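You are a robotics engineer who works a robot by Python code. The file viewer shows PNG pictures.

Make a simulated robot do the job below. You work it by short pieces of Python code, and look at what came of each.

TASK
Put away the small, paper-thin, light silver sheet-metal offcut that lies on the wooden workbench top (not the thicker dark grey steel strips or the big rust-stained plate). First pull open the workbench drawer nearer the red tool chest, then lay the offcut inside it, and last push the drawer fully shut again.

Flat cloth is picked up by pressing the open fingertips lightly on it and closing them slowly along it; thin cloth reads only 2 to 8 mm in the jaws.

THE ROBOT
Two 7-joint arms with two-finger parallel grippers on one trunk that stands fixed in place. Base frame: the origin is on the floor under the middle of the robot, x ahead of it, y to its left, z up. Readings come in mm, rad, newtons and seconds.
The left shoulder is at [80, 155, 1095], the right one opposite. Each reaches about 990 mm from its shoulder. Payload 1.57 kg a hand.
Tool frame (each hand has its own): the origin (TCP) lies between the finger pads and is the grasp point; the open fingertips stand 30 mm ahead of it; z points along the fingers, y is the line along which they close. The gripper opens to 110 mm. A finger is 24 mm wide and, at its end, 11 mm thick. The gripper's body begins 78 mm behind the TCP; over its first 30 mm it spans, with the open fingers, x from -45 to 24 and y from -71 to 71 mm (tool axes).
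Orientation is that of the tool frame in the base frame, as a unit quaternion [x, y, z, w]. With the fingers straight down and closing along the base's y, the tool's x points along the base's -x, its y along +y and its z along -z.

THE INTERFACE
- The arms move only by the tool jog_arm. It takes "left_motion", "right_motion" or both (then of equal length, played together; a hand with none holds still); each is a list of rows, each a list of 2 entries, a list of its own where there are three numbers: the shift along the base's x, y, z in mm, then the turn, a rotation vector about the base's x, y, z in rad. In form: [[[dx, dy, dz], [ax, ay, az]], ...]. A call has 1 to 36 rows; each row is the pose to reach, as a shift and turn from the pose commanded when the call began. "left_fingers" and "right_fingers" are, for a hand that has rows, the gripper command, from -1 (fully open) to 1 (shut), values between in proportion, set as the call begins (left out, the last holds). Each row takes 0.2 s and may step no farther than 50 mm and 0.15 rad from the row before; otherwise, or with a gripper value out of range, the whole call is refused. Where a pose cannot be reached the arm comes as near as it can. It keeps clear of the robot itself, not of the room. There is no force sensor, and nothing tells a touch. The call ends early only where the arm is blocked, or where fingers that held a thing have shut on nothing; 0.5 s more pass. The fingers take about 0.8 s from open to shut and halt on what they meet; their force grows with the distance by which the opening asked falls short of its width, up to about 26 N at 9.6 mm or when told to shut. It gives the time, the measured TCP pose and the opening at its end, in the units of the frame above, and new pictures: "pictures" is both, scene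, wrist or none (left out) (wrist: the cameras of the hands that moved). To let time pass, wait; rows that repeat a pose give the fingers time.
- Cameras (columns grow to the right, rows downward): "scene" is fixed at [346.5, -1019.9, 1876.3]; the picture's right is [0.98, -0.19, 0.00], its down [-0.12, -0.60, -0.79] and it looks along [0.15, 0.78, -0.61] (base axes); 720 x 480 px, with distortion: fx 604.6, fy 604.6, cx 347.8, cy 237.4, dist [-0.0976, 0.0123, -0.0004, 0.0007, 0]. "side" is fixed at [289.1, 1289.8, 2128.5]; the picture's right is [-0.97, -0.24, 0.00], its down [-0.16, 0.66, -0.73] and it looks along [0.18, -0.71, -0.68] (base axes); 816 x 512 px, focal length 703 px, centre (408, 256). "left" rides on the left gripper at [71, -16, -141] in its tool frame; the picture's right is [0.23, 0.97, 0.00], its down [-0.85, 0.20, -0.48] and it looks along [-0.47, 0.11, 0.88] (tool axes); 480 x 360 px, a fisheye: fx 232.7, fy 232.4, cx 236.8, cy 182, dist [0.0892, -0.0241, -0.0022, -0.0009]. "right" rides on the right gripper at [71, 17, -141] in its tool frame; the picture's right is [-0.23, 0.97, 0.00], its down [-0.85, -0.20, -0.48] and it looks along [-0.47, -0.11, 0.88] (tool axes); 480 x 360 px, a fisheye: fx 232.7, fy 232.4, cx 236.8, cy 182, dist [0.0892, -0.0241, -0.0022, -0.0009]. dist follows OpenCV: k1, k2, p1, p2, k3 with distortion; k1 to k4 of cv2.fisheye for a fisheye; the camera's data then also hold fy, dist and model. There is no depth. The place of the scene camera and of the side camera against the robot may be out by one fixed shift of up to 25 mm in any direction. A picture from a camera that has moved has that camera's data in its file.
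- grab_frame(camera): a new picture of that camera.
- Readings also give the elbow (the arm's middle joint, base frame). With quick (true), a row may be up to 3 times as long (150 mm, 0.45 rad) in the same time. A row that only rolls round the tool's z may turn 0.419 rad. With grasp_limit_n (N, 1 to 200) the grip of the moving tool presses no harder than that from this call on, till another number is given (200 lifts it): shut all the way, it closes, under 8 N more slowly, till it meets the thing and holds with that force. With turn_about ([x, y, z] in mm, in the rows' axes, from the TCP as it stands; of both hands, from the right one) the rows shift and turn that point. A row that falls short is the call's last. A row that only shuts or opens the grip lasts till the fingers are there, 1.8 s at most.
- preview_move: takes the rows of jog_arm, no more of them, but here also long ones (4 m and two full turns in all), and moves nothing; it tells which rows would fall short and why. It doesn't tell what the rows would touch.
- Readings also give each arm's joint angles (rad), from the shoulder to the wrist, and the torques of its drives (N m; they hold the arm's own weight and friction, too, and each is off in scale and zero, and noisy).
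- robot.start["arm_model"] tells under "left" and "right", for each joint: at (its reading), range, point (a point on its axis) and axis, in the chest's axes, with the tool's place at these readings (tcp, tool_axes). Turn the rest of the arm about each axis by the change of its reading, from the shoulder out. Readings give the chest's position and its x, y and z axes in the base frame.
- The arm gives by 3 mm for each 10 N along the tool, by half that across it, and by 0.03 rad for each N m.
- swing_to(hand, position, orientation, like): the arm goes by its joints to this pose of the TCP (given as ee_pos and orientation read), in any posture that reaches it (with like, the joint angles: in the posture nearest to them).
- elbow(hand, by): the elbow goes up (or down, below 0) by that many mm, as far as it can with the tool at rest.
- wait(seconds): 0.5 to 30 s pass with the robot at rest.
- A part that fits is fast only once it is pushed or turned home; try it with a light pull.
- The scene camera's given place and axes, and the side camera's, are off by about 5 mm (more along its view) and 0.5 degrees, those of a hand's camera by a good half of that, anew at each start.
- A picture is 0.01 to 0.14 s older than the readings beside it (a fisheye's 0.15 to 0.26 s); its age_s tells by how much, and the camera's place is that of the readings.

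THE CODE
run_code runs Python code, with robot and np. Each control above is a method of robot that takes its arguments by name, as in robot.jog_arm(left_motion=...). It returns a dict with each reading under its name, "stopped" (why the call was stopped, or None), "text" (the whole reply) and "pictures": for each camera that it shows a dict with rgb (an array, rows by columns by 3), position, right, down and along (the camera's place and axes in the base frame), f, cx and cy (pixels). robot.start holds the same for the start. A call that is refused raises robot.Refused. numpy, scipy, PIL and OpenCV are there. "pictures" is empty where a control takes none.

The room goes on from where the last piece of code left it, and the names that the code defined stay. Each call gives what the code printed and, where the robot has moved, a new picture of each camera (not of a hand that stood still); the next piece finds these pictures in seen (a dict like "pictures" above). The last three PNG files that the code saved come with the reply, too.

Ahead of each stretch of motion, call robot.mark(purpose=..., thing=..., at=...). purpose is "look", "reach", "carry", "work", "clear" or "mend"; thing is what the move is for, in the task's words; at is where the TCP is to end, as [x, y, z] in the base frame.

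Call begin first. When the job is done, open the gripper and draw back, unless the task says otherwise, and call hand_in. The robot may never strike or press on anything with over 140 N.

Request:
begin()

```text
The code runs in /workdir/runs/start0.
time_s: 0.0
left_ee_pos: [501.6, 271.5, 1100.0]
left_orientation: [0.001, 1.0, 0.001, -0.001]
left_gripper_width: 110.3
left_joint angles: [0.175, 0.148, -0.003, 1.876, -0.176, 1.093, -0.099]
left_joint torques: [-2.32, -11.82, 3.05, -7.73, 0.07, -0.07, 0.16]
left_elbow: [172.0, 235.9, 1469.5]
right_ee_pos: [510.3, -214.5, 1098.9]
right_orientation: [0.0, 1.0, 0.0, -0.001]
right_gripper_width: 109.9
right_joint angles: [-0.031, 0.164, -0.089, 1.887, -0.164, 1.087, 0.021]
right_joint torques: [-1.69, -7.65, 0.57, -10.2, -0.11, 0.04, -0.06]
right_elbow: [181.2, -216.3, 1471.7]
chest position: [82.9, 0.1, 1094.4]
chest axes: [[1.0, 0.0, -0.0027], [0.0, 1.0, -0.0001], [0.0027, 0.0001, 1.0]]
at 0 s; pictures: scene, right, left, side
```

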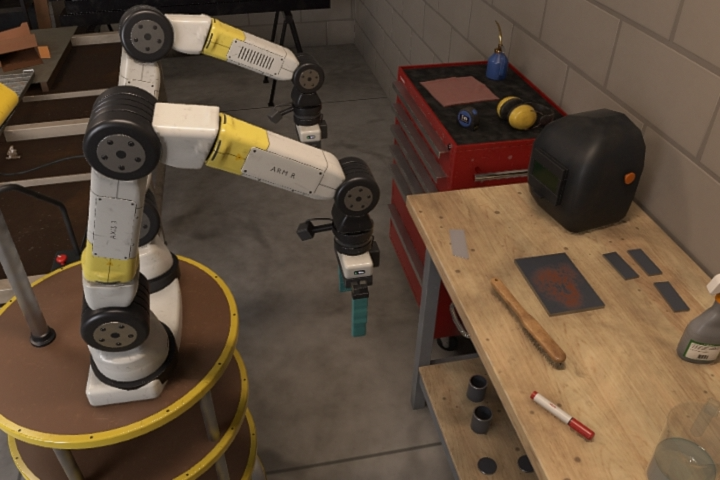

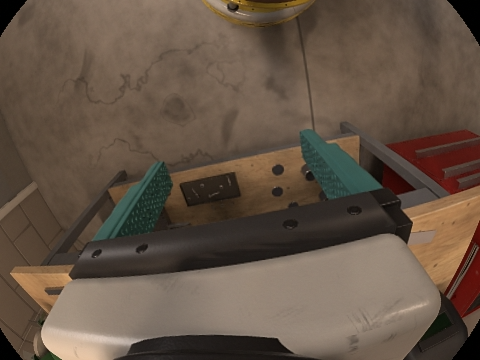

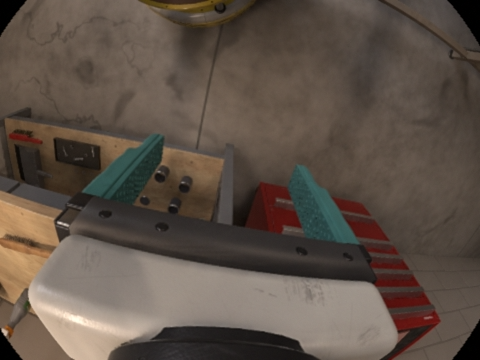

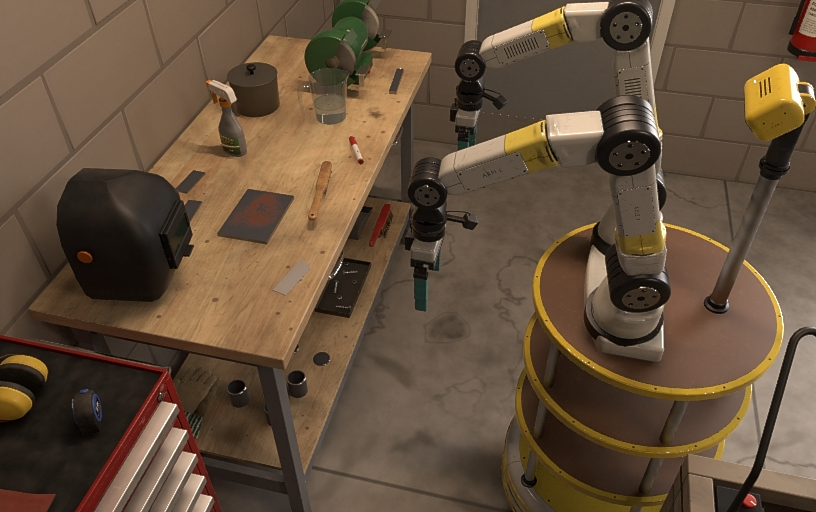

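```python
import cv2, json
from PIL import Image
print(robot.start.keys())
P=robot.start['pictures']
for k,v in P.items():
    print(k,{a:(b if a!='rgb' else b.shape) for a,b in v.items()})
print(robot.start['arm_model'])
def crop(pic,box,s,name):
    im=Image.fromarray(pic['rgb']).crop(box)
    im=im.resize((int(im.width*s),int(im.height*s)),Image.BICUBIC); im.save(name)
crop(P['scene'],(390,170,630,410),4,'a.png')
crop(P['side'],(220,150,460,400),4,'b.png')
crop(P['left'],(0,90,280,330),4,'c.png')
```

```text
dict_keys(['stopped', 'text', 'time_s', 'left_ee_pos', 'left_orientation', 'left_gripper_width', 'left_joint angles', 'left_joint torques', 'left_elbow', 'right_ee_pos', 'right_orientation', 'right_gripper_width', 'right_joint angles', 'right_joint torques', 'right_elbow', 'chest position', 'chest axes', 'pictures', 'arm_model'])
scene {'position': array([  346.5, -1019.9,  1876.3]), 'right': array([ 0.9809, -0.1946,  0.    ]), 'down': array([-0.1183, -0.5964, -0.794 ]), 'along': array([ 0.1545,  0.7788, -0.608 ]), 'f': 604.6, 'cx': 347.8, 'cy': 237.4, 'fy': 604.6, 'dist': array([-0.0976,  0.0123, -0.0004,  0.0007,  0.    ]), 'model': 'radial', 'age_s': 0.083, 'rgb': (480, 720, 3)}
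right {'position': array([ 439.6, -196.2, 1239.7]), 'right': array([ 0.2274,  0.9738, -0.0015]), 'down': array([ 0.8553, -0.1989,  0.4784]), 'along': array([ 0.4655, -0.1101, -0.8781]), 'f': 232.7, 'cx': 236.8, 'cy': 182.0, 'fy': 232.4, 'dist': array([ 0.0892, -0.0241, -0.0022, -0.0009]), 'model': 'fisheye', 'age_s': 0.226, 'rgb': (360, 480, 3)}
left {'position': array([ 431.4,  255.6, 1239.7]), 'right': array([-0.2262,  0.9741, -0.0015]), 'down': array([0.8562, 0.1995, 0.4766]), 'along': array([ 0.4645,  0.1065, -0.8792]), 'f': 232.7, 'cx': 236.8, 'cy': 182.0, 'fy': 232.4, 'dist': array([ 0.0892, -0.0241, -0.0022, -0.0009]), 'model': 'fisheye', 'age_s': 0.185, 'rgb': (360, 480, 3)}
side {'position': array([ 289.1, 1289.8, 2128.5]), 'right': array([-0.9703, -0.2417,  0.    ]), 'down': array([-0.1641,  0.6589, -0.7341]), 'along': array([ 0.1775, -0.7124, -0.679 ]), 'f': 703.4, 'cx': 408.0, 'cy': 256.0, 'age_s': 0.089, 'rgb': (512, 816, 3)}
{'left': {'at': [0.17471, 0.14888, -0.00401, 1.87693, -0.17663, 1.09188, -0.09931], 'range': [[-2.25147, 2.25147], [-1.46608, 2.05949], [-2.56563, 2.56563], [0.03491, 2.56563], [-2.86234, 2.86234], [-2.00713, 2.00713], [-3.00197, 3.00197]], 'point': [[-2.6, 131.0, -147.7], [-3.0, 154.9, 0.4], [13.9, 176.4, 114.8], [90.8, 232.4, 375.2], [205.9, 250.6, 358.1], [415.2, 271.4, 250.0], [415.5, 271.4, 180.0]], 'axis': [[-0.0027, 0.1592, 0.9872], [-0.1734, 0.9722, -0.1572], [-0.1434, -0.1829, -0.9726], [-0.1773, 0.9716, -0.1566], [-0.8852, -0.0879, 0.4569], [-0.099, 0.9951, -0.0003], [-0.0045, -0.0001, 1.0]], 'slides': [False, False, False, False, False, False, False], 'tcp': [416.3, 271.4, 7.0], 'tool_axes': [[-1.0, 0.0002, -0.0045], [0.0002, 1.0, 0.0001], [0.0045, 0.0001, -1.0]]}, 'right': {'at': [-0.03211, 0.16354, -0.08814, 1.8867, -0.16424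, 1.08699, 0.02129], 'range': [[-2.25147, 2.25147], [-1.46608, 2.05949], [-2.56563, 2.56563], [0.03491, 2.56563], [-2.86234, 2.86234], [-2.00713, 2.00713], [-3.00197, 3.00197]], 'point': [[-2.6, -131.2, -147.8], [-3.0, -155.1, 0.3], [15.8, -173.0, 115.1], [97.8, -215.9, 376.4], [214.2, -219.7, 358.8], [424.0, -215.3, 249.8], [424.3, -215.3, 179.8]], 'axis': [[0.0027, 0.1594, -0.9872], [-0.0326, 0.9867, 0.1593], [0.16, -0.1521, 0.9753], [0.0544, 0.9879, 0.1452], [0.8871, 0.019, -0.4611], [-0.0214, 0.9998, 0.0], [0.0044, 0.0001, -1.0]], 'slides': [False, False, False, False, False, False, False], 'tcp': [425.0, -215.2, 6.8], 'tool_axes': [[-1.0, 0.0, -0.0044], [0.0, 1.0, 0.0001], [0.0044, 0.0001, -1.0]]}}
at 0 s; pictures: a.png, b.png, c.png
```

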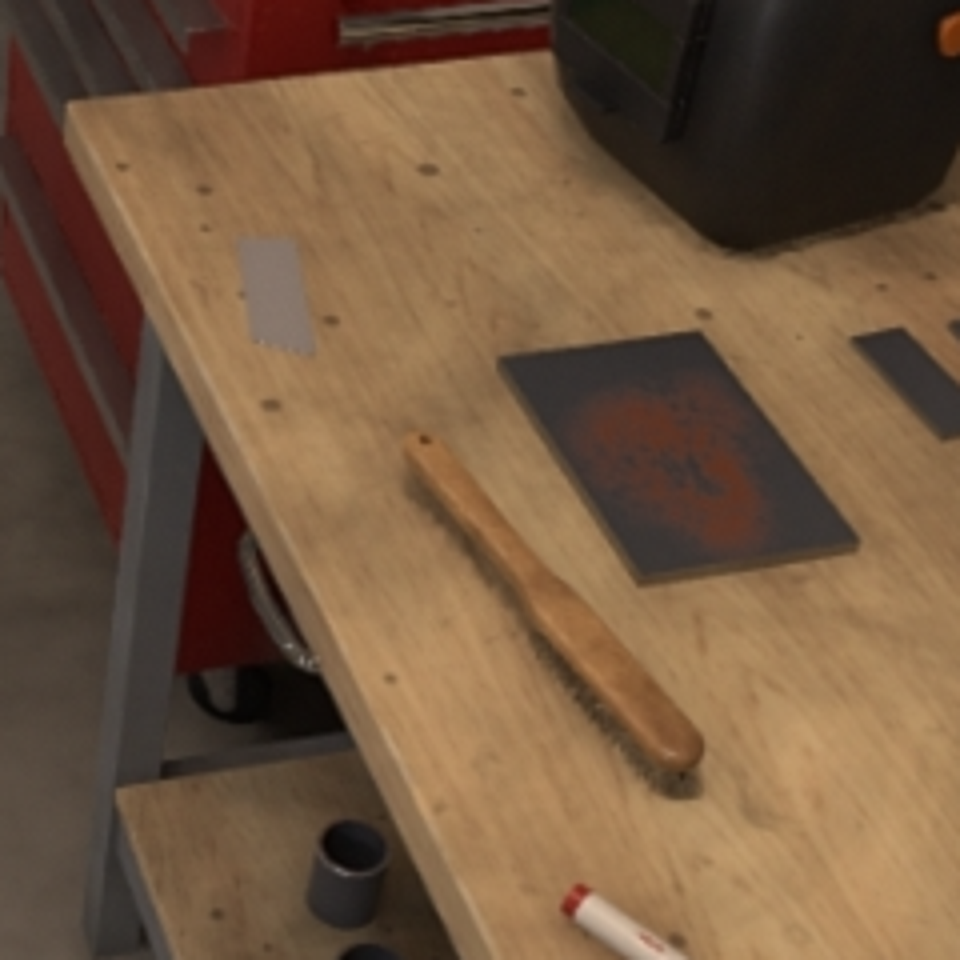

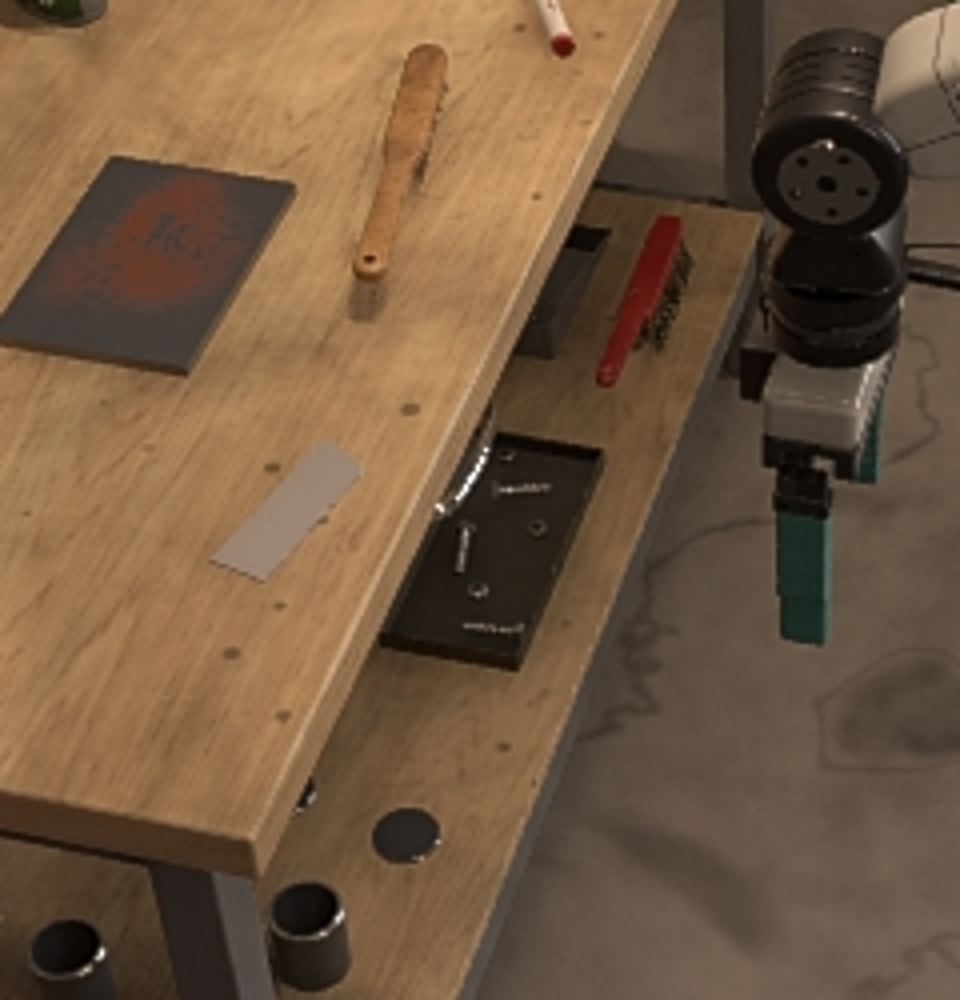

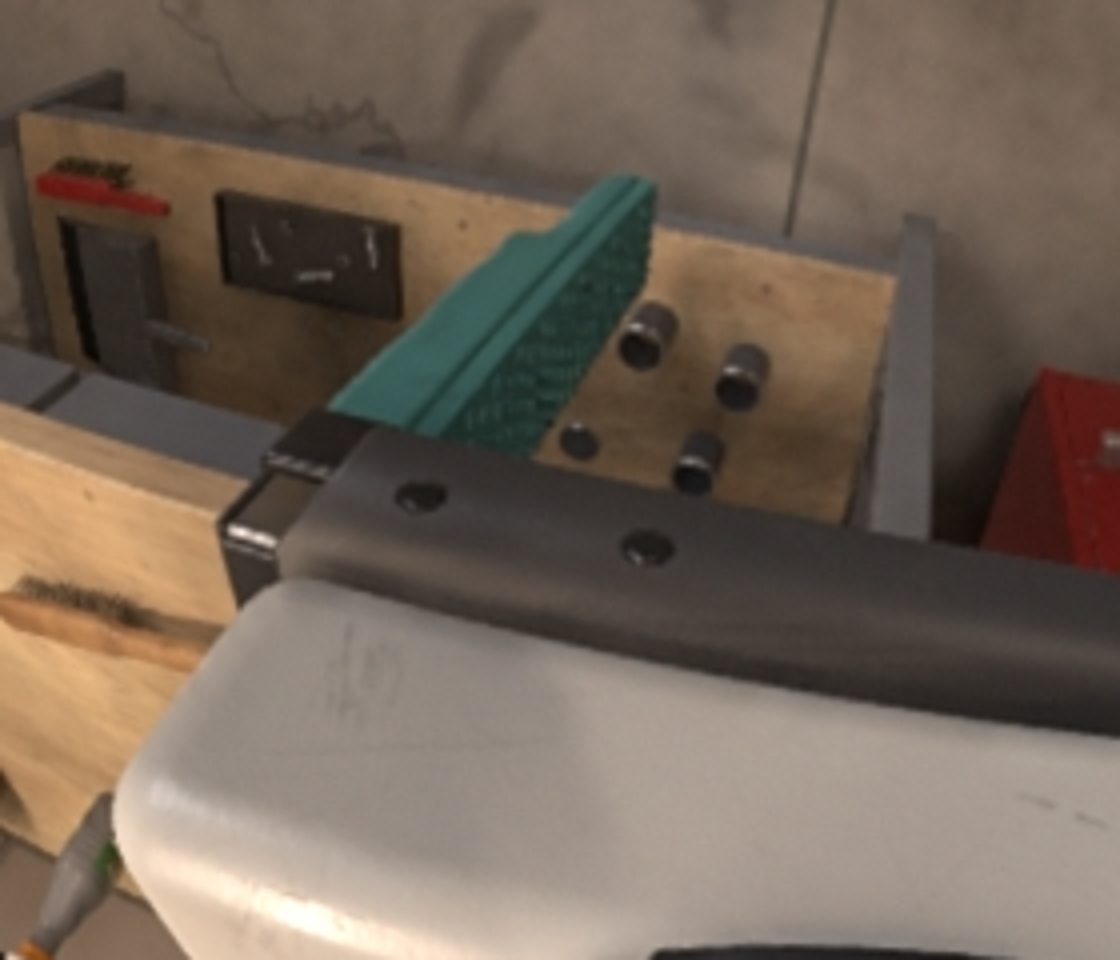

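```python
from scipy.spatial.transform import Rotation as Rot
np.set_printoptions(precision=2,suppress=True)
def K(p): return np.array([[p['f'],0,p['cx']],[0,p.get('fy',p['f']),p['cy']],[0,0,1.]])
def Rm(p): return np.array([p['right'],p['down'],p['along']])
def ray(p,uv):
    uv=np.array(uv,float).reshape(1,1,2)
    m=p.get('model')
    if m=='fisheye': n=cv2.fisheye.undistortPoints(uv,K(p),np.array(p['dist'],float))
    elif m=='radial': n=cv2.undistortPoints(uv,K(p),np.array(p['dist'],float))
    else: n=cv2.undistortPoints(uv,K(p),None)
    d=Rm(p).T@np.array([n[0,0,0],n[0,0,1],1.]); return np.array(p['position'],float),d/np.linalg.norm(d)
def proj(p,X):
    X=np.array(X,float).reshape(-1,3); c=(X-p['position'])@Rm(p).T
    m=p.get('model')
    if m=='fisheye':
        r=np.hypot(c[:,0],c[:,1]); th=np.arctan2(r,c[:,2]); k=p['dist']
        td=th*(1+k[0]*th**2+k[1]*th**4+k[2]*th**6+k[3]*th**8)
        n=c[:,:2]*(td/np.maximum(r,1e-9))[:,None]
        return n*[p['f'],p['fy']]+[p['cx'],p['cy']]
    u,_=cv2.projectPoints(c,np.zeros(3),np.zeros(3),K(p),np.array(p['dist'],float) if m else None)
    return u.reshape(-1,2)
def tri(*obs):
    A=np.zeros((3,3));b=np.zeros(3);rs=[ray(p,uv) for p,uv in obs]
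    for o,d in rs:
        M=np.eye(3)-np.outer(d,d);A+=M;b+=M@o
    X=np.linalg.solve(A,b)
    return X,[round(float(np.linalg.norm(np.cross(X-o,d))),1) for o,d in rs]
def onz(p,uv,z):
    o,d=ray(p,uv); return o+d*(z-o[2])/d[2]
def onx(p,uv,x):
    o,d=ray(p,uv); return o+d*(x-o[0])/d[0]
A=lambda x,y:(390+x/4-.5,170+y/4-.5)
B=lambda x,y:(220+x/4-.5,150+y/4-.5)
sc,sd=P['scene'],P['side']
pairs={'corner':((70,103),(252,838)),'o1':((238,239),(264,581)),'o2':((296,238),(212,561)),'o3':((316,355),(331,439)),'o4':((252,341),(364,467)),
'k1':((271,405),(410,409)),'k2':((331,320),(272,467)),'k3':((204,189),(232,653)),'k4':((122,166),(283,716)),'k5':((390,678),(537,197)),
'pl1':((499,358),(187,367)),'pl2':((640,573),(296,184)),'brush':((425,440),(370,258))}
for k,(a,b) in pairs.items(): print(k,*tri((sc,A(*a)),(sd,B(*b))))
crop(P['scene'],(430,285,490,350),14,'a.png')
crop(P['side'],(310,235,370,300),14,'b.png')
crop(P['right'],(300,100,480,330),5,'c.png')
```

```text
corner [801.5  394.53 900.14] [2.2, 2.2]
o1 [866.67 208.45 902.55] [2.3, 2.3]
o2 [904.28 200.4  903.29] [3.2, 3.2]
o3 [873.01  79.32 903.18] [4.2, 4.2]
o4 [840.24 101.05 904.15] [1.4, 1.4]
k1 [831.36  40.49 902.41] [2.0, 2.0]
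k2 [898.02 113.14 902.45] [1.9, 1.9]
k3 [862.86 268.78 902.57] [1.8, 1.8]
k4 [815.6  307.64 902.02] [1.4, 1.4]
k5 [ 818.11 -191.23  902.62] [2.8, 2.8]
pl1 [983.19  45.09 910.98] [2.9, 2.9]
pl2 [ 983.14 -153.29  912.46] [3.3, 3.3]
brush [888.41 -52.55 943.55] [2.5, 2.5]
at 0 s; pictures: a.png, b.png, c.png
```

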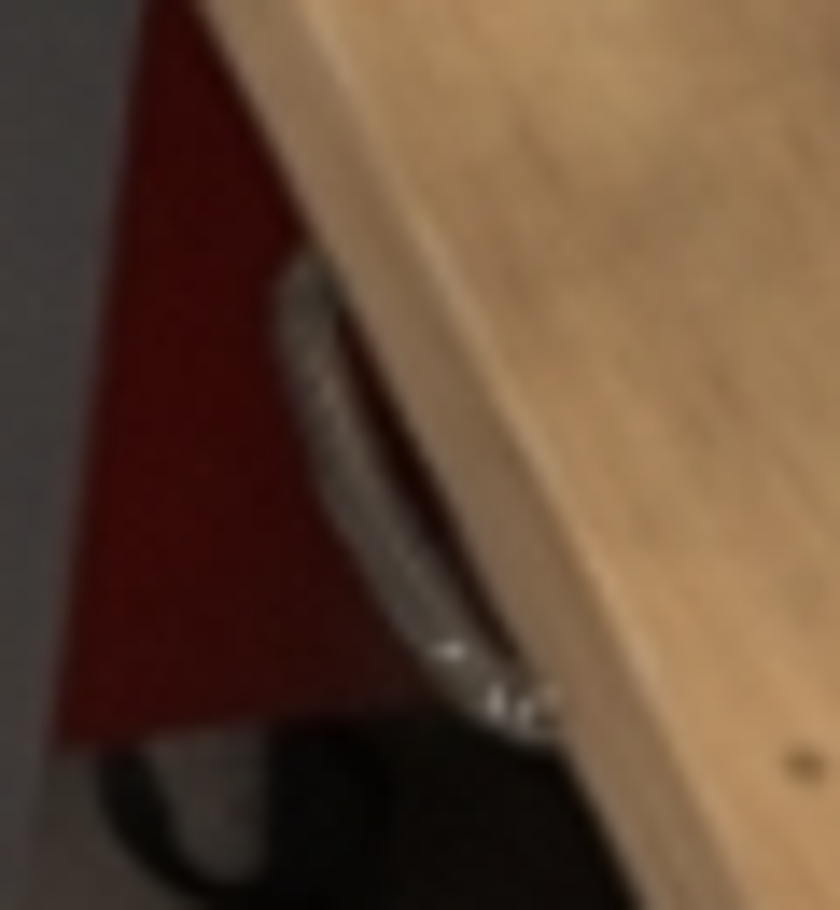

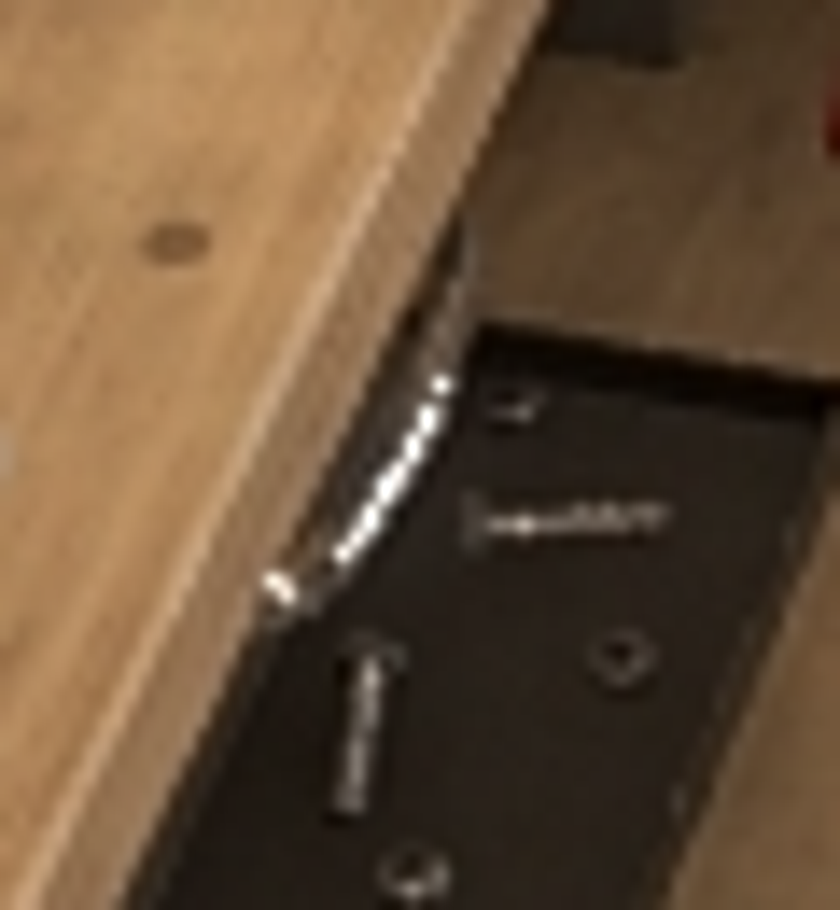

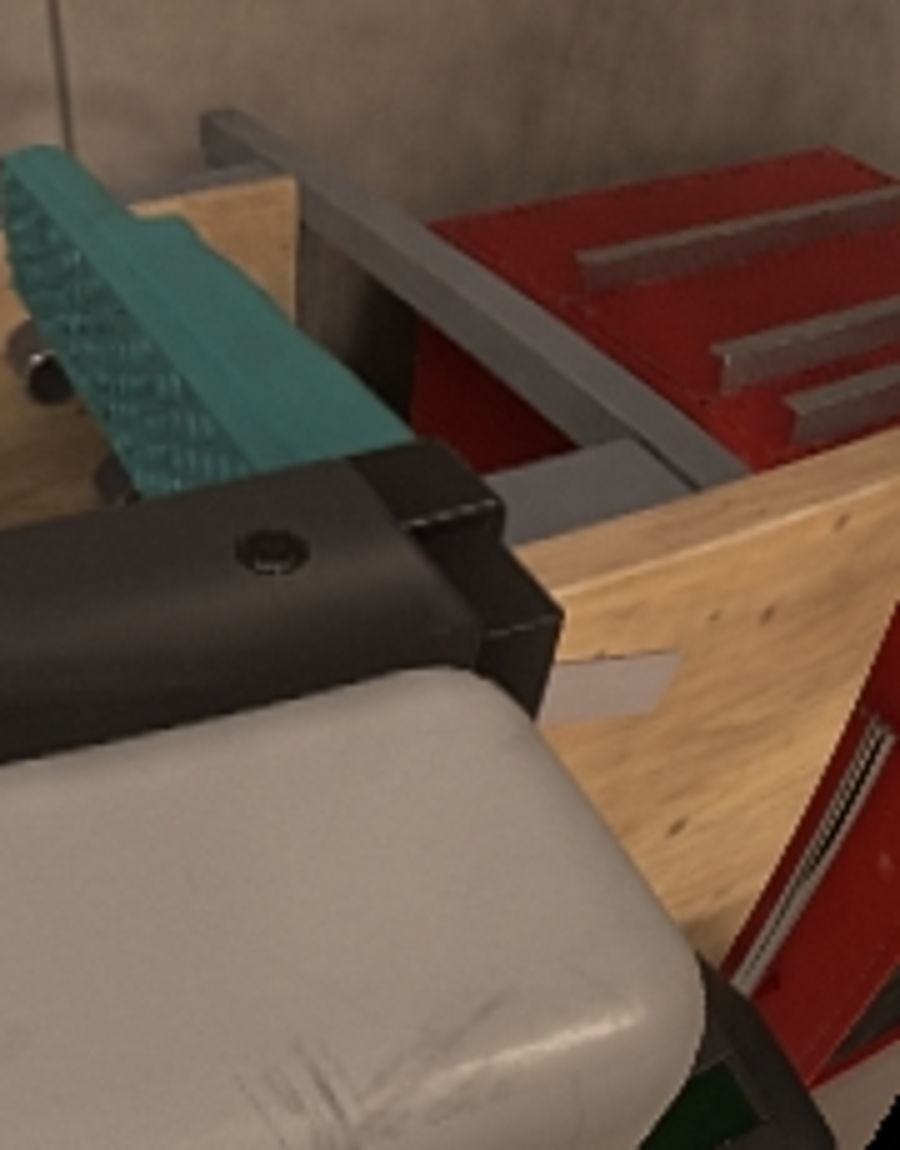

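```python
C=lambda x,y:(300+x/5-.5,100+y/5-.5)
L=lambda x,y:(0+x/4-.5,90+y/4-.5)
rt,lf=P['right'],P['left']
for k,uv in {'o1':(680,652),'o2':(657,711),'k4':(841,520),'k3':(767,613)}.items():
    X,_=tri((sc,A(*pairs[k][0])),(sd,B(*pairs[k][1])))
    print(k,X,onz(rt,C(*uv),X[2]),onz(rt,C(*uv),X[2]-15),proj(rt,X),C(*uv))
# edge
for uv in [(70,103),(250,470),(490,945)]: print('edge sc',onz(sc,A(*uv),902))
for uv in [(252,838),(440,448),(660,0)]: print('edge sd',onz(sd,B(*uv),902))
print('far corner',onz(sd,(431,53),902))
A2=lambda x,y:(430+x/14-.5,285+y/14-.5)
B2=lambda x,y:(310+x/14-.5,235+y/14-.5)
for z in (830,810,790,770):
    print(z,[onz(sc,A2(*u),z) for u in [(305,270),(360,500),(540,720)]],[onz(sd,B2(*u),z) for u in [(275,600),(400,470),(468,230)]])
for x in (800,820,840):
    print(x,'drawer corner',onx(rt,C(630,440),x),'gap',onx(lf,L(77,373),x),onx(lf,L(35,410),x))
crop(P['scene'],(325,240,395,345),9,'a.png')
crop(P['side'],(395,220,465,325),9,'b.png')
crop(P['side'],(435,80,505,165),9,'c.png')
for nm,pos in (('r',robot.start['right_ee_pos']),('l',robot.start['left_ee_pos'])):
    for s in (-1,1):
        pts=[np.array(pos)+[dx,s*66,-30] for dx in (-12,12)]
        print(nm,s,(proj(sc,pts)+.5-[325,240])*9,(proj(sd,pts)+.5-[395,220])*9)
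```

```text
o1 [866.67 208.45 902.55] [856.1  200.   902.55] [874.63 217.63 887.55] [[436.99 232.22]] (435.5, 229.9)
o2 [904.28 200.4  903.29] [894.36 196.73 903.29] [914.64 214.25 888.29] [[431.03 244.1 ]] (430.9, 241.7)
k4 [815.6  307.64 902.02] [804.81 297.41 902.02] [821.03 319.33 887.02] [[469.14 206.08]] (467.7, 203.5)
k3 [862.86 268.78 902.57] [850.71 258.87 902.57] [869.   279.11 887.57] [[454.3  224.79]] (452.9, 222.1)
edge sc [803.   393.02 902.  ]
edge sc [801.35 -12.79 902.  ]
edge sc [ 804.52 -368.47  902.  ]
edge sd [798.4  396.56 902.  ]
edge sd [798.7  71.3 902. ]
edge sd [ 796.16 -446.94  902.  ]
far corner [  796.18 -1100.66   902.  ]
830 [array([812.81,   2.45, 830.  ]), array([803.48, -54.3 , 830.  ]), array([ 816.22, -109.97,  830.  ])] [array([809.95,  57.94, 830.  ]), array([798.19,  18.59, 830.  ]), array([806.5 , -49.34, 830.  ])]
810 [array([821.72,  21.99, 810.  ]), array([812.22, -35.84, 810.  ]), array([825.2 , -92.57, 810.  ])] [array([817.97,  38.97, 810.  ]), array([806.03,  -0.99, 810.  ]), array([814.47, -69.96, 810.  ])]
790 [array([830.63,  41.54, 790.  ]), array([820.95, -17.39, 790.  ]), array([834.18, -75.18, 790.  ])] [array([825.99,  20.  , 790.  ]), array([813.87, -20.57, 790.  ]), array([822.44, -90.59, 790.  ])]
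770 [array([839.55,  61.08, 770.  ]), array([829.69,   1.07, 770.  ]), array([843.15, -57.79, 770.  ])] [array([834.01,   1.02, 770.  ]), array([821.71, -40.15, 770.  ]), array([ 830.41, -111.21,  770.  ])]
800 drawer corner [800.   228.58 802.3 ] gap [ 800.   -283.79  807.69] [ 800.   -279.23  856.89]
820 drawer corner [820.   252.16 778.02] gap [ 820.   -313.06  784.25] [ 820.   -308.25  836.12]
840 drawer corner [840.   275.73 753.75] gap [ 840.   -342.32  760.81] [ 840.   -337.27  815.35]
r -1 [[234.76 887.55]
 [351.45 870.46]] [[ 717.52 -654.36]
 [ 637.73 -665.4 ]]
r 1 [[115.51 452.37]
 [222.76 438.05]] [[ 635.59 -397.14]
 [ 551.8  -409.37]]
l -1 [[-153.84 -417.55]
 [ -65.95 -427.12]] [[401.51 451.64]
 [304.44 435.01]]
l 1 [[-218.52 -663.49]
 [-136.33 -671.9 ]] [[278.91 844.02]
 [175.86 825.15]]
at 0 s; pictures: a.png, b.png, c.png
```

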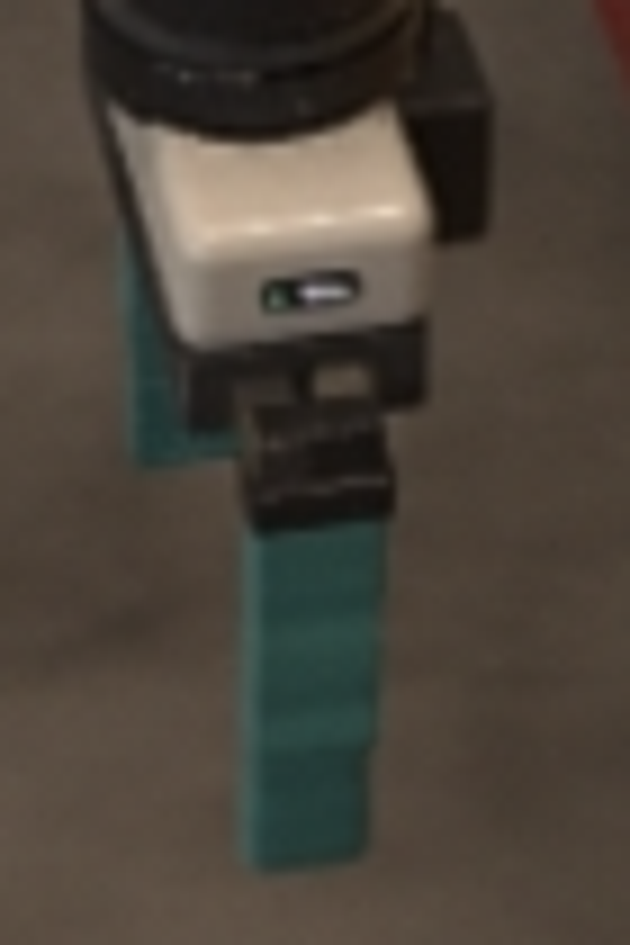

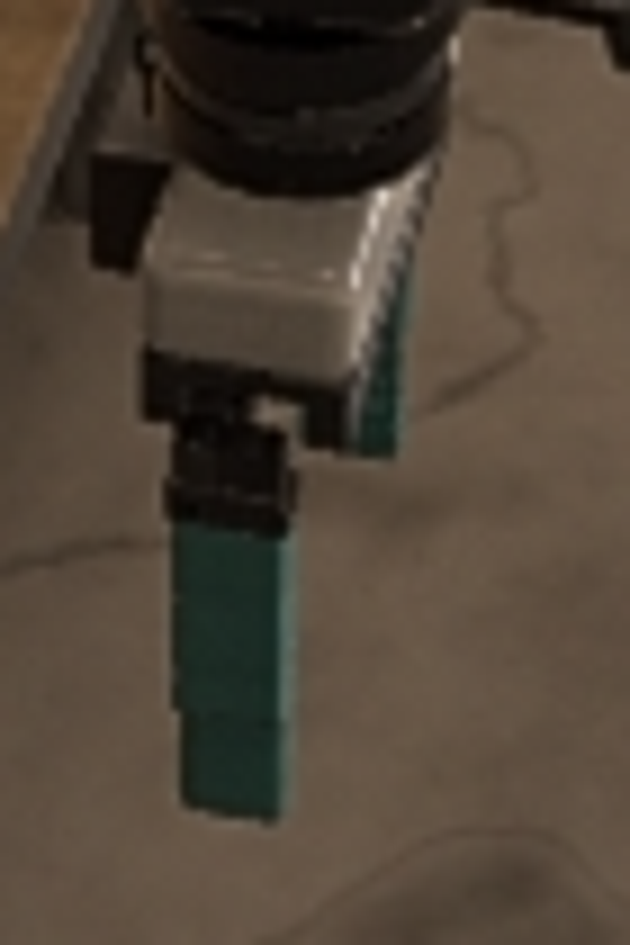

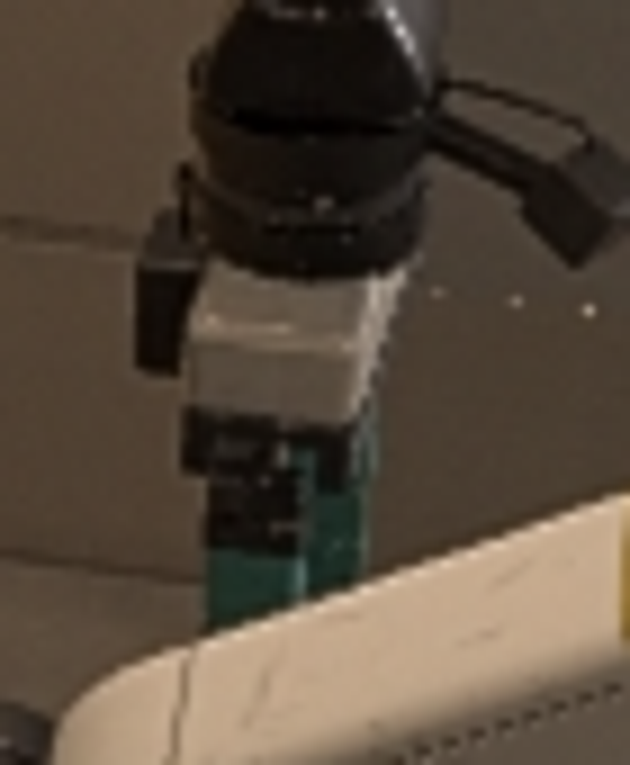

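```python
from scipy.spatial.transform import Slerp
st=robot.start
cmd={h:[np.array(st[h+'_ee_pos'],float),Rot.from_quat(st[h+'_orientation'])] for h in('left','right')}
def side_ori(yaw,pitch,camside):
    # fingers along yaw, pitched down, closing in the vertical plane; camside=+1 camera to the left of the heading
    y,p=np.radians([yaw,pitch]); z=np.array([np.cos(y)*np.cos(p),np.sin(y)*np.cos(p),-np.sin(p)])
    x=camside*np.array([-np.sin(y),np.cos(y),0]); return Rot.from_matrix(np.c_[x,np.cross(z,x),z])
def down_ori(yaw): return Rot.from_euler('z',yaw,degrees=True)*Rot.from_quat([0,1,0,0])
def path(h,wps,v=40,w=0.13,n=None,smooth=0,start=None):
    s0=start or cmd[h]
    ps=[s0[0]]+[np.array(p,float) for p,_ in wps]; rs=[s0[1]]
    for _,r in wps: rs.append(rs[-1] if r is None else r)
    d=[max(np.linalg.norm(ps[i+1]-ps[i])/v,(rs[i+1]*rs[i].inv()).magnitude()/w,1e-3) for i in range(len(wps))]
    t=np.r_[0,np.cumsum(d)]
    if n is None: n=int(np.ceil(t[-1]))+1
    wt=np.ones(n)
    if n>2: wt[0]=wt[-1]=.5
    s=np.minimum(np.cumsum(wt)/wt.sum()*t[-1],t[-1])
    Pp=np.array([np.interp(s,t,[p[k] for p in ps]) for k in range(3)]).T
    for _ in range(smooth):
        Q=np.vstack([ps[0],Pp]); Pp[:-1]=.25*Q[:-2]+.5*Q[1:-1]+.25*Q[2:]
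    RR=Slerp(t,Rot.concatenate(rs))(s)
    return [(Pp[i],RR[i]) for i in range(n)]
def rows(h,poses): return [[(p-cmd[h][0]).tolist(),(r*cmd[h][1].inv()).as_rotvec().tolist()] for p,r in poses]
def go(left=None,right=None,**kw):
    a={}
    if left: a['left_motion']=rows('left',left)
    if right: a['right_motion']=rows('right',right)
    r=robot.jog_arm(**a,**kw)
    if left: cmd['left']=list(left[-1])
    if right: cmd['right']=list(right[-1])
    print('stopped',r['stopped'],'t',r['time_s'])
    if r['stopped']: print(r['text'])
    for h,m in(('left',left),('right',right)):
        if m: print(h,'cmd',cmd[h][0],'pos',r[h+'_ee_pos'],'rot err mrad',1000*(Rot.from_quat(r[h+'_orientation'])*cmd[h][1].inv()).as_rotvec(),'w',r[h+'_gripper_width'],'\n q',r[h+'_joint angles'],'tau',r[h+'_joint torques'],'elbow',r[h+'_elbow'])
    return r
fing=lambda w:1-2*w/110
# pedestal
for z in (800,850,900,950):
    print(z,onz(sd,(534,275),z),onz(sd,(782,320),z),onz(sc,(238,315),z))
print(tri((sc,(42,339)),(sd,(716,305))))
Rh=side_ori(0,20,-1)
pp=path('right',[((715,-25,830),Rh)])
print(len(pp))
print(robot.preview_move(right_motion=rows('right',pp+[(np.array([810,-25,795.]),Rh)]+[(np.array([x,-25,795.]),Rh) for x in (700,650,600,570,540)]))['text'])
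```

```text
800 [ 287.69 -112.97  800.  ] [-340.32 -101.35  800.  ] [286.1   97.17 800.  ]
850 [287.74 -60.18 850.  ] [-316.63  -48.99  850.  ] [288.9   45.28 850.  ]
900 [287.79  -7.38 900.  ] [-292.94    3.37  900.  ] [291.71  -6.62 900.  ]
950 [287.85  45.42 950.  ] [-269.25   55.73  950.  ] [294.52 -58.51 950.  ]
(array([-145.44,   -6.2 ,  903.44]), [0.3, 0.3])
16
right hand would fall short: row 22 (row 22: the arm would meet the robot's body; short by 23.0 mm and 0.0 rad; no clear posture reaches the last pose from here; it does with the tool turned by [0.0, -0.262, 0.0] rad about the base axes)
at 0 s; pictures: scene, side
```

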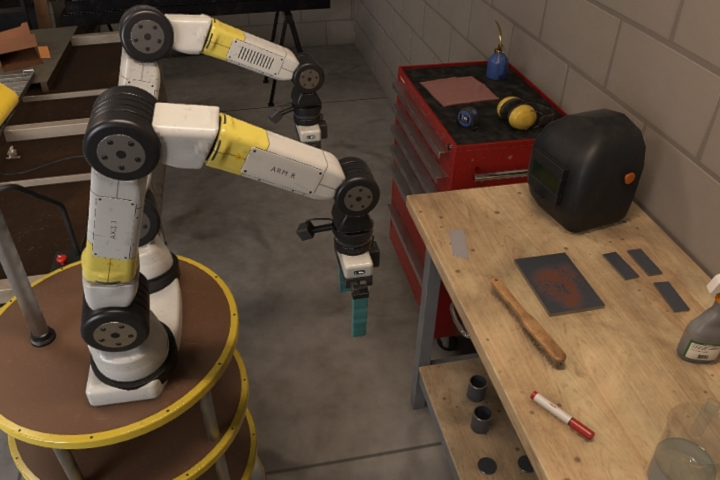

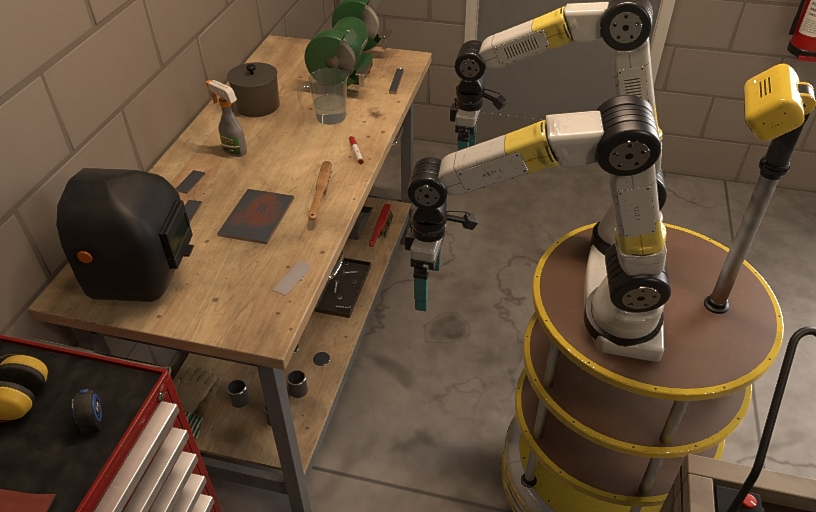

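```python
def avg(cam,n=4):
    ps=[robot.grab_frame(camera=cam)['pictures'][cam] for _ in range(n)]
    p=dict(ps[-1]); p['rgb']=np.mean([q['rgb'] for q in ps],0).round().astype(np.uint8); return p
sc0,sd0=avg('scene'),avg('side')
pre=(730,-25,822)
robot.mark(purpose='reach',thing='handle of the workbench drawer nearer the red tool chest',at=list(pre))
r=go(right=path('right',[(pre,Rh)]),right_fingers=fing(50))
rt1=avg('right',3)
crop(rt1,(0,0,480,360),2.5,'a.png')
```

```text
stopped None t 4.3
right cmd [730. -25. 822.] pos [730.0, -27.8, 822.1] rot err mrad [-0.   -1.34 -0.  ] w 50.3 
 q [-0.45, 1.143, -0.262, 1.963, -2.827, 1.103, 1.627] tau [-3.45, -14.81, -3.55, -3.94, -0.15, 0.95, -0.04] elbow [418.5, -23.1, 1247.6]
at 4 s; pictures: scene, right, side, a.png
```

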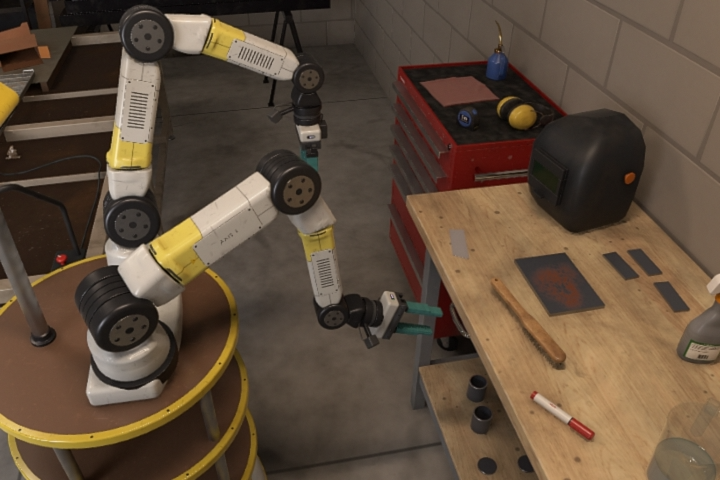

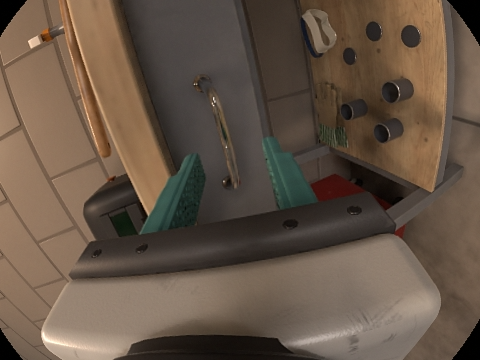

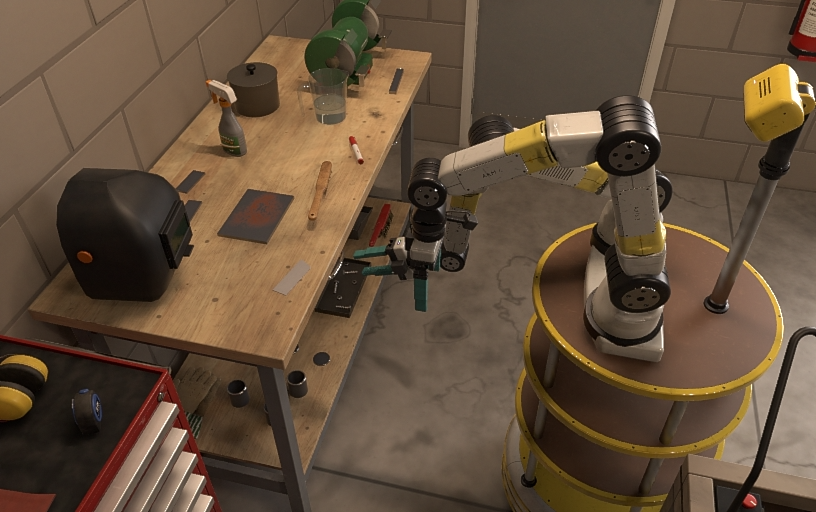

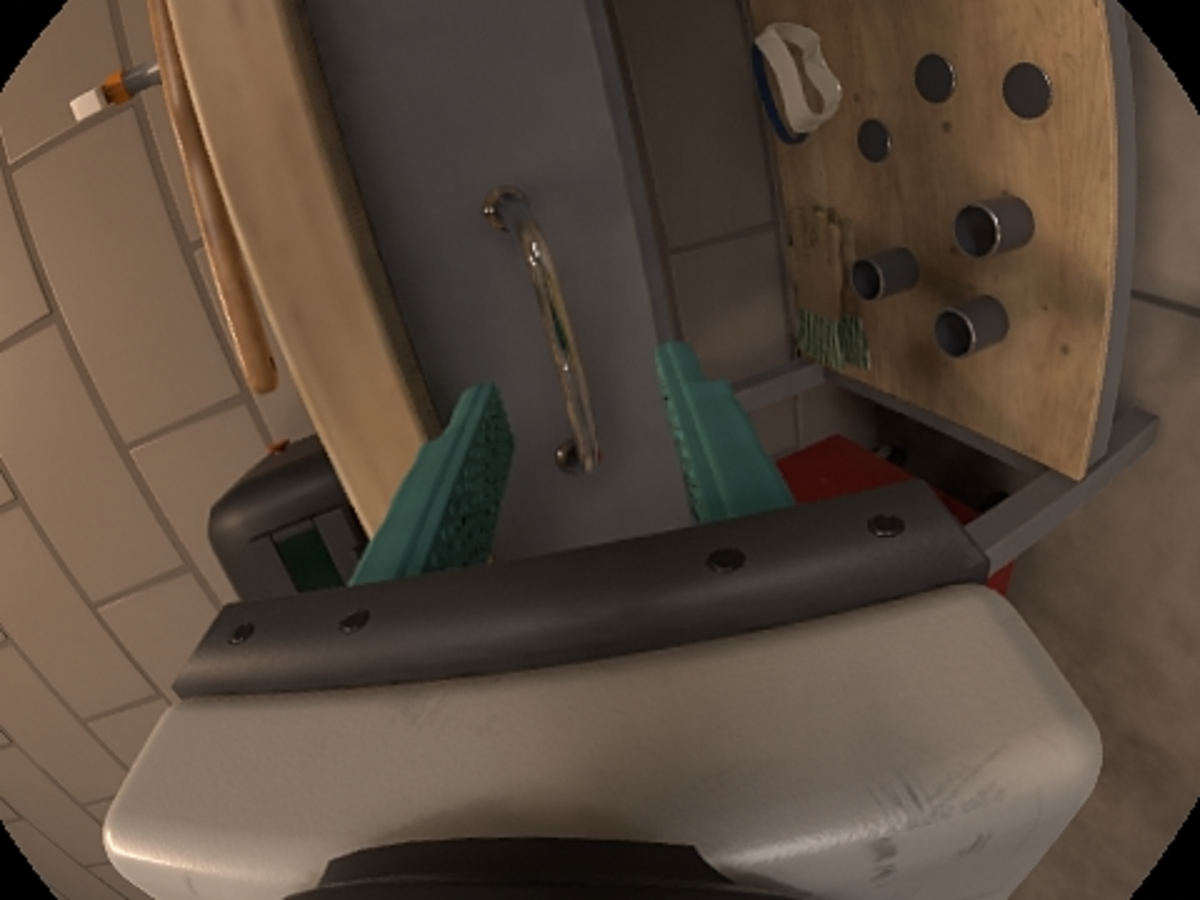

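```python
D=lambda x,y:(x/2.5-.5,y/2.5-.5)
print(rt1['position'])
for x in (825,835,845):
    print(x,onx(rt1,D(505,209),x),onx(rt1,D(572,457),x),'bottom',onx(rt1,D(640,250),x),onx(rt1,D(590,20),x),'start-view bottom',onx(rt,C(630,440),x),onx(lf,L(77,373),x))
for x in (790,798,806): print(x,'top',onx(rt1,D(290,385),x),onx(rt1,D(210,150),x),'under',onx(rt1,D(385,330),x),onx(rt1,D(305,90),x))
for z in (805,800,795,790): print(z,[onz(rt1,D(*u),z) for u in [(535,250),(560,335),(575,390),(586,440)]])
crop(seen['scene'],(390,280,480,350),11,'a.png')
crop(seen['side'],(320,230,410,300),11,'b.png')
p0=np.array(r['right_ee_pos'])
for s in (-1,1):
    pts=[p0+Rh.apply([dx,s*dy,30]) for dx in (-12,12) for dy in (25,36)]
    print(s,((proj(sc,pts)+.5-[390,280])*11).round().tolist(),((proj(sd,pts)+.5-[320,230])*11).round().tolist(),((proj(rt1,pts)+.5)*2.5).round().tolist())
```

```text
[592.9 -98.7 853.4]
825 [825.   -89.04 809.15] [825.    22.85 810.34] bottom [825.   -58.18 757.97] [ 825.   -154.69  756.9 ] start-view bottom [825.   258.05 771.95] [ 825.   -320.37  778.39]
835 [835.   -88.63 807.25] [835.    28.08 808.48] bottom [835.   -56.44 753.85] [ 835.   -157.11  752.74] start-view bottom [835.   269.84 759.82] [ 835.   -335.01  766.67]
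845 [845.   -88.21 805.34] [845.    33.32 806.63] bottom [845.   -54.69 749.74] [ 845.   -159.52  748.58] start-view bottom [845.   281.62 747.68] [ 845.   -349.64  754.95]
790 top [790.   -58.56 902.16] [ 790.   -138.23  899.1 ] under [790.   -64.64 865.66] [ 790.   -145.5   865.64]
798 top [798.   -56.93 904.14] [ 798.   -139.83  900.95] under [798.   -63.26 866.16] [ 798.   -147.4   866.14]
806 top [806.   -55.3  906.12] [ 806.   -141.44  902.81] under [806.   -61.88 866.66] [ 806.   -149.3   866.63]
805 [array([810.97, -71.92, 805.  ]), array([807.27, -38.24, 805.  ]), array([806.79, -14.68, 805.  ]), array([811.24,  10.37, 805.  ])]
800 [array([833.5 , -69.15, 800.  ]), array([829.42, -31.99, 800.  ]), array([828.88,  -6.01, 800.  ]), array([833.79,  21.63, 800.  ])]
795 [array([856.02, -66.39, 795.  ]), array([851.57, -25.74, 795.  ]), array([850.98,   2.67, 795.  ]), array([856.35,  32.9 , 795.  ])]
790 [array([878.55, -63.62, 790.  ]), array([873.71, -19.5 , 790.  ]), array([873.08,  11.35, 790.  ]), array([878.91,  44.17, 790.  ])]
-1 [[513.0, 334.0], [533.0, 298.0], [546.0, 409.0], [567.0, 373.0]] [[369.0, 335.0], [352.0, 302.0], [398.0, 271.0], [381.0, 237.0]] [[526.0, 451.0], [495.0, 458.0], [505.0, 385.0], [473.0, 393.0]]
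1 [[422.0, 493.0], [402.0, 527.0], [453.0, 568.0], [433.0, 603.0]] [[445.0, 485.0], [461.0, 517.0], [473.0, 420.0], [489.0, 452.0]] [[676.0, 420.0], [709.0, 413.0], [662.0, 351.0], [698.0, 343.0]]
at 4 s; pictures: a.png, b.png
```

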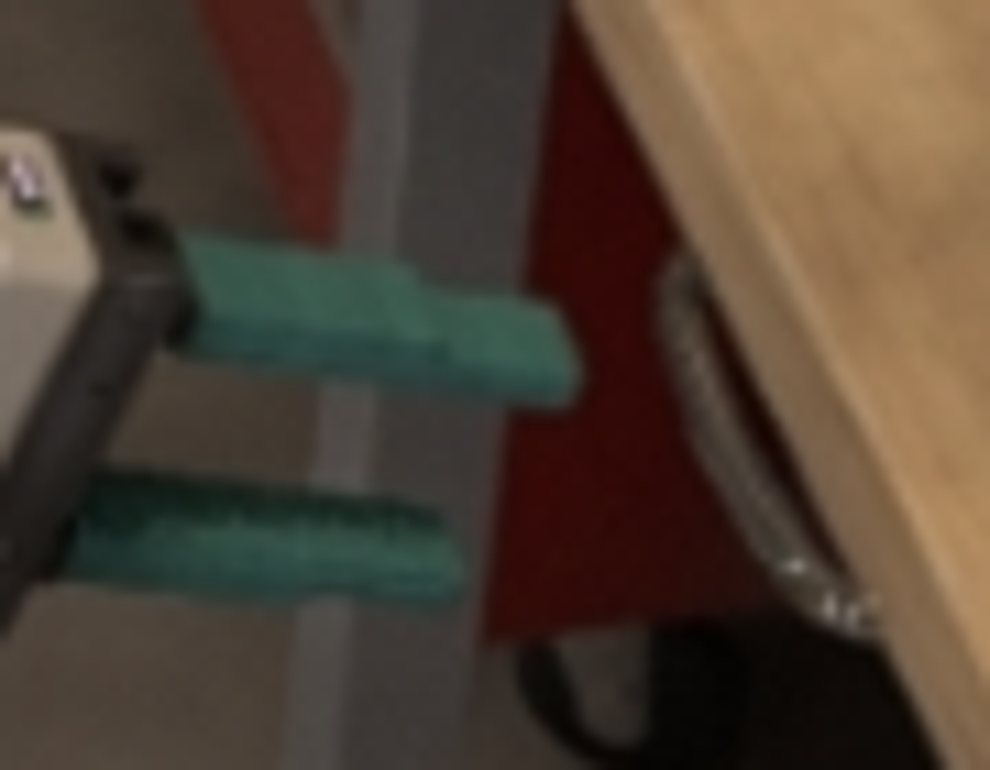

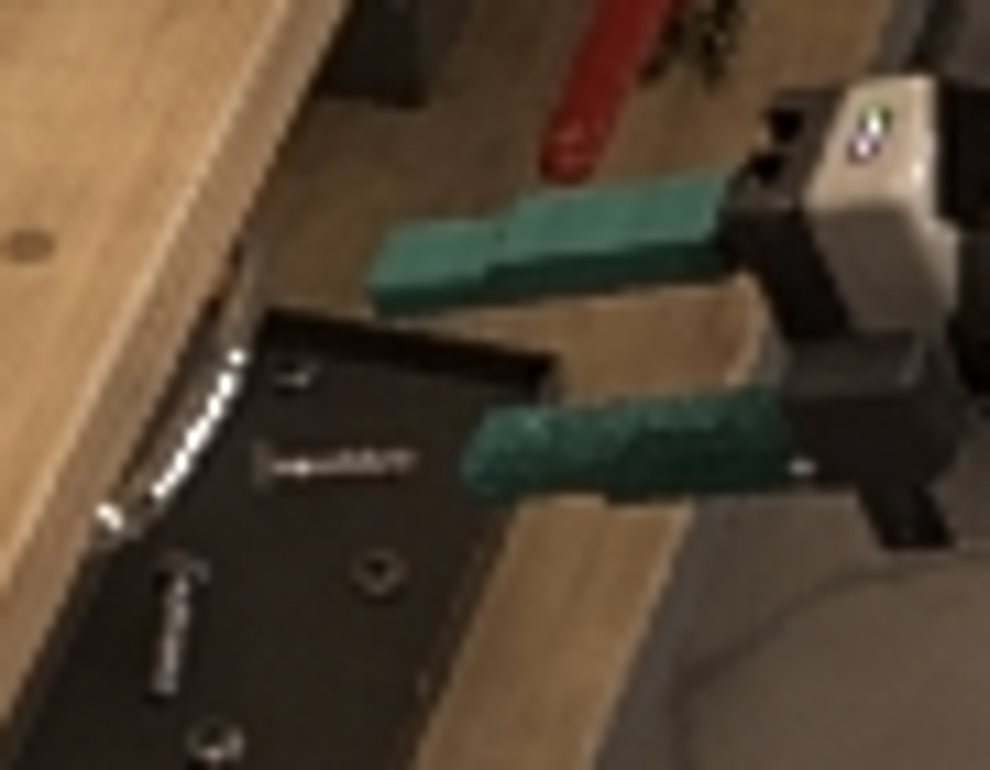

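```python
g=(795,-28,810)
robot.mark(purpose='reach',thing='handle of the workbench drawer nearer the red tool chest',at=list(g))
r=go(right=path('right',[(g,Rh)],v=22),right_fingers=fing(38))
r=go(right=[tuple(cmd['right'])],right_fingers=1)
rt2=avg('right',3); r_grip=r
crop(rt2,(100,60,380,280),4,'a.png')
```

```text
stopped None t 5.8
right cmd [795. -28. 810.] pos [793.1, -29.8, 809.0] rot err mrad [-0.   -1.34 -0.  ] w 38.1 
 q [-0.393, 1.206, -0.26, 1.74, -2.847, 0.956, 1.587] tau [-3.82, -16.01, -3.42, -6.05, -0.22, 0.88, -0.09] elbow [435.6, -35.5, 1219.9]
stopped None t 6.5
right cmd [795. -28. 810.] pos [794.0, -30.8, 807.3] rot err mrad [-3.94  8.85  0.69] w 11.5 
 q [-0.393, 1.21, -0.262, 1.738, -2.848, 0.949, 1.581] tau [-5.33, -20.47, -5.61, -10.82, 0.37, 2.54, 0.08] elbow [434.1, -37.0, 1219.4]
at 7 s; pictures: scene, right, side, a.png
```

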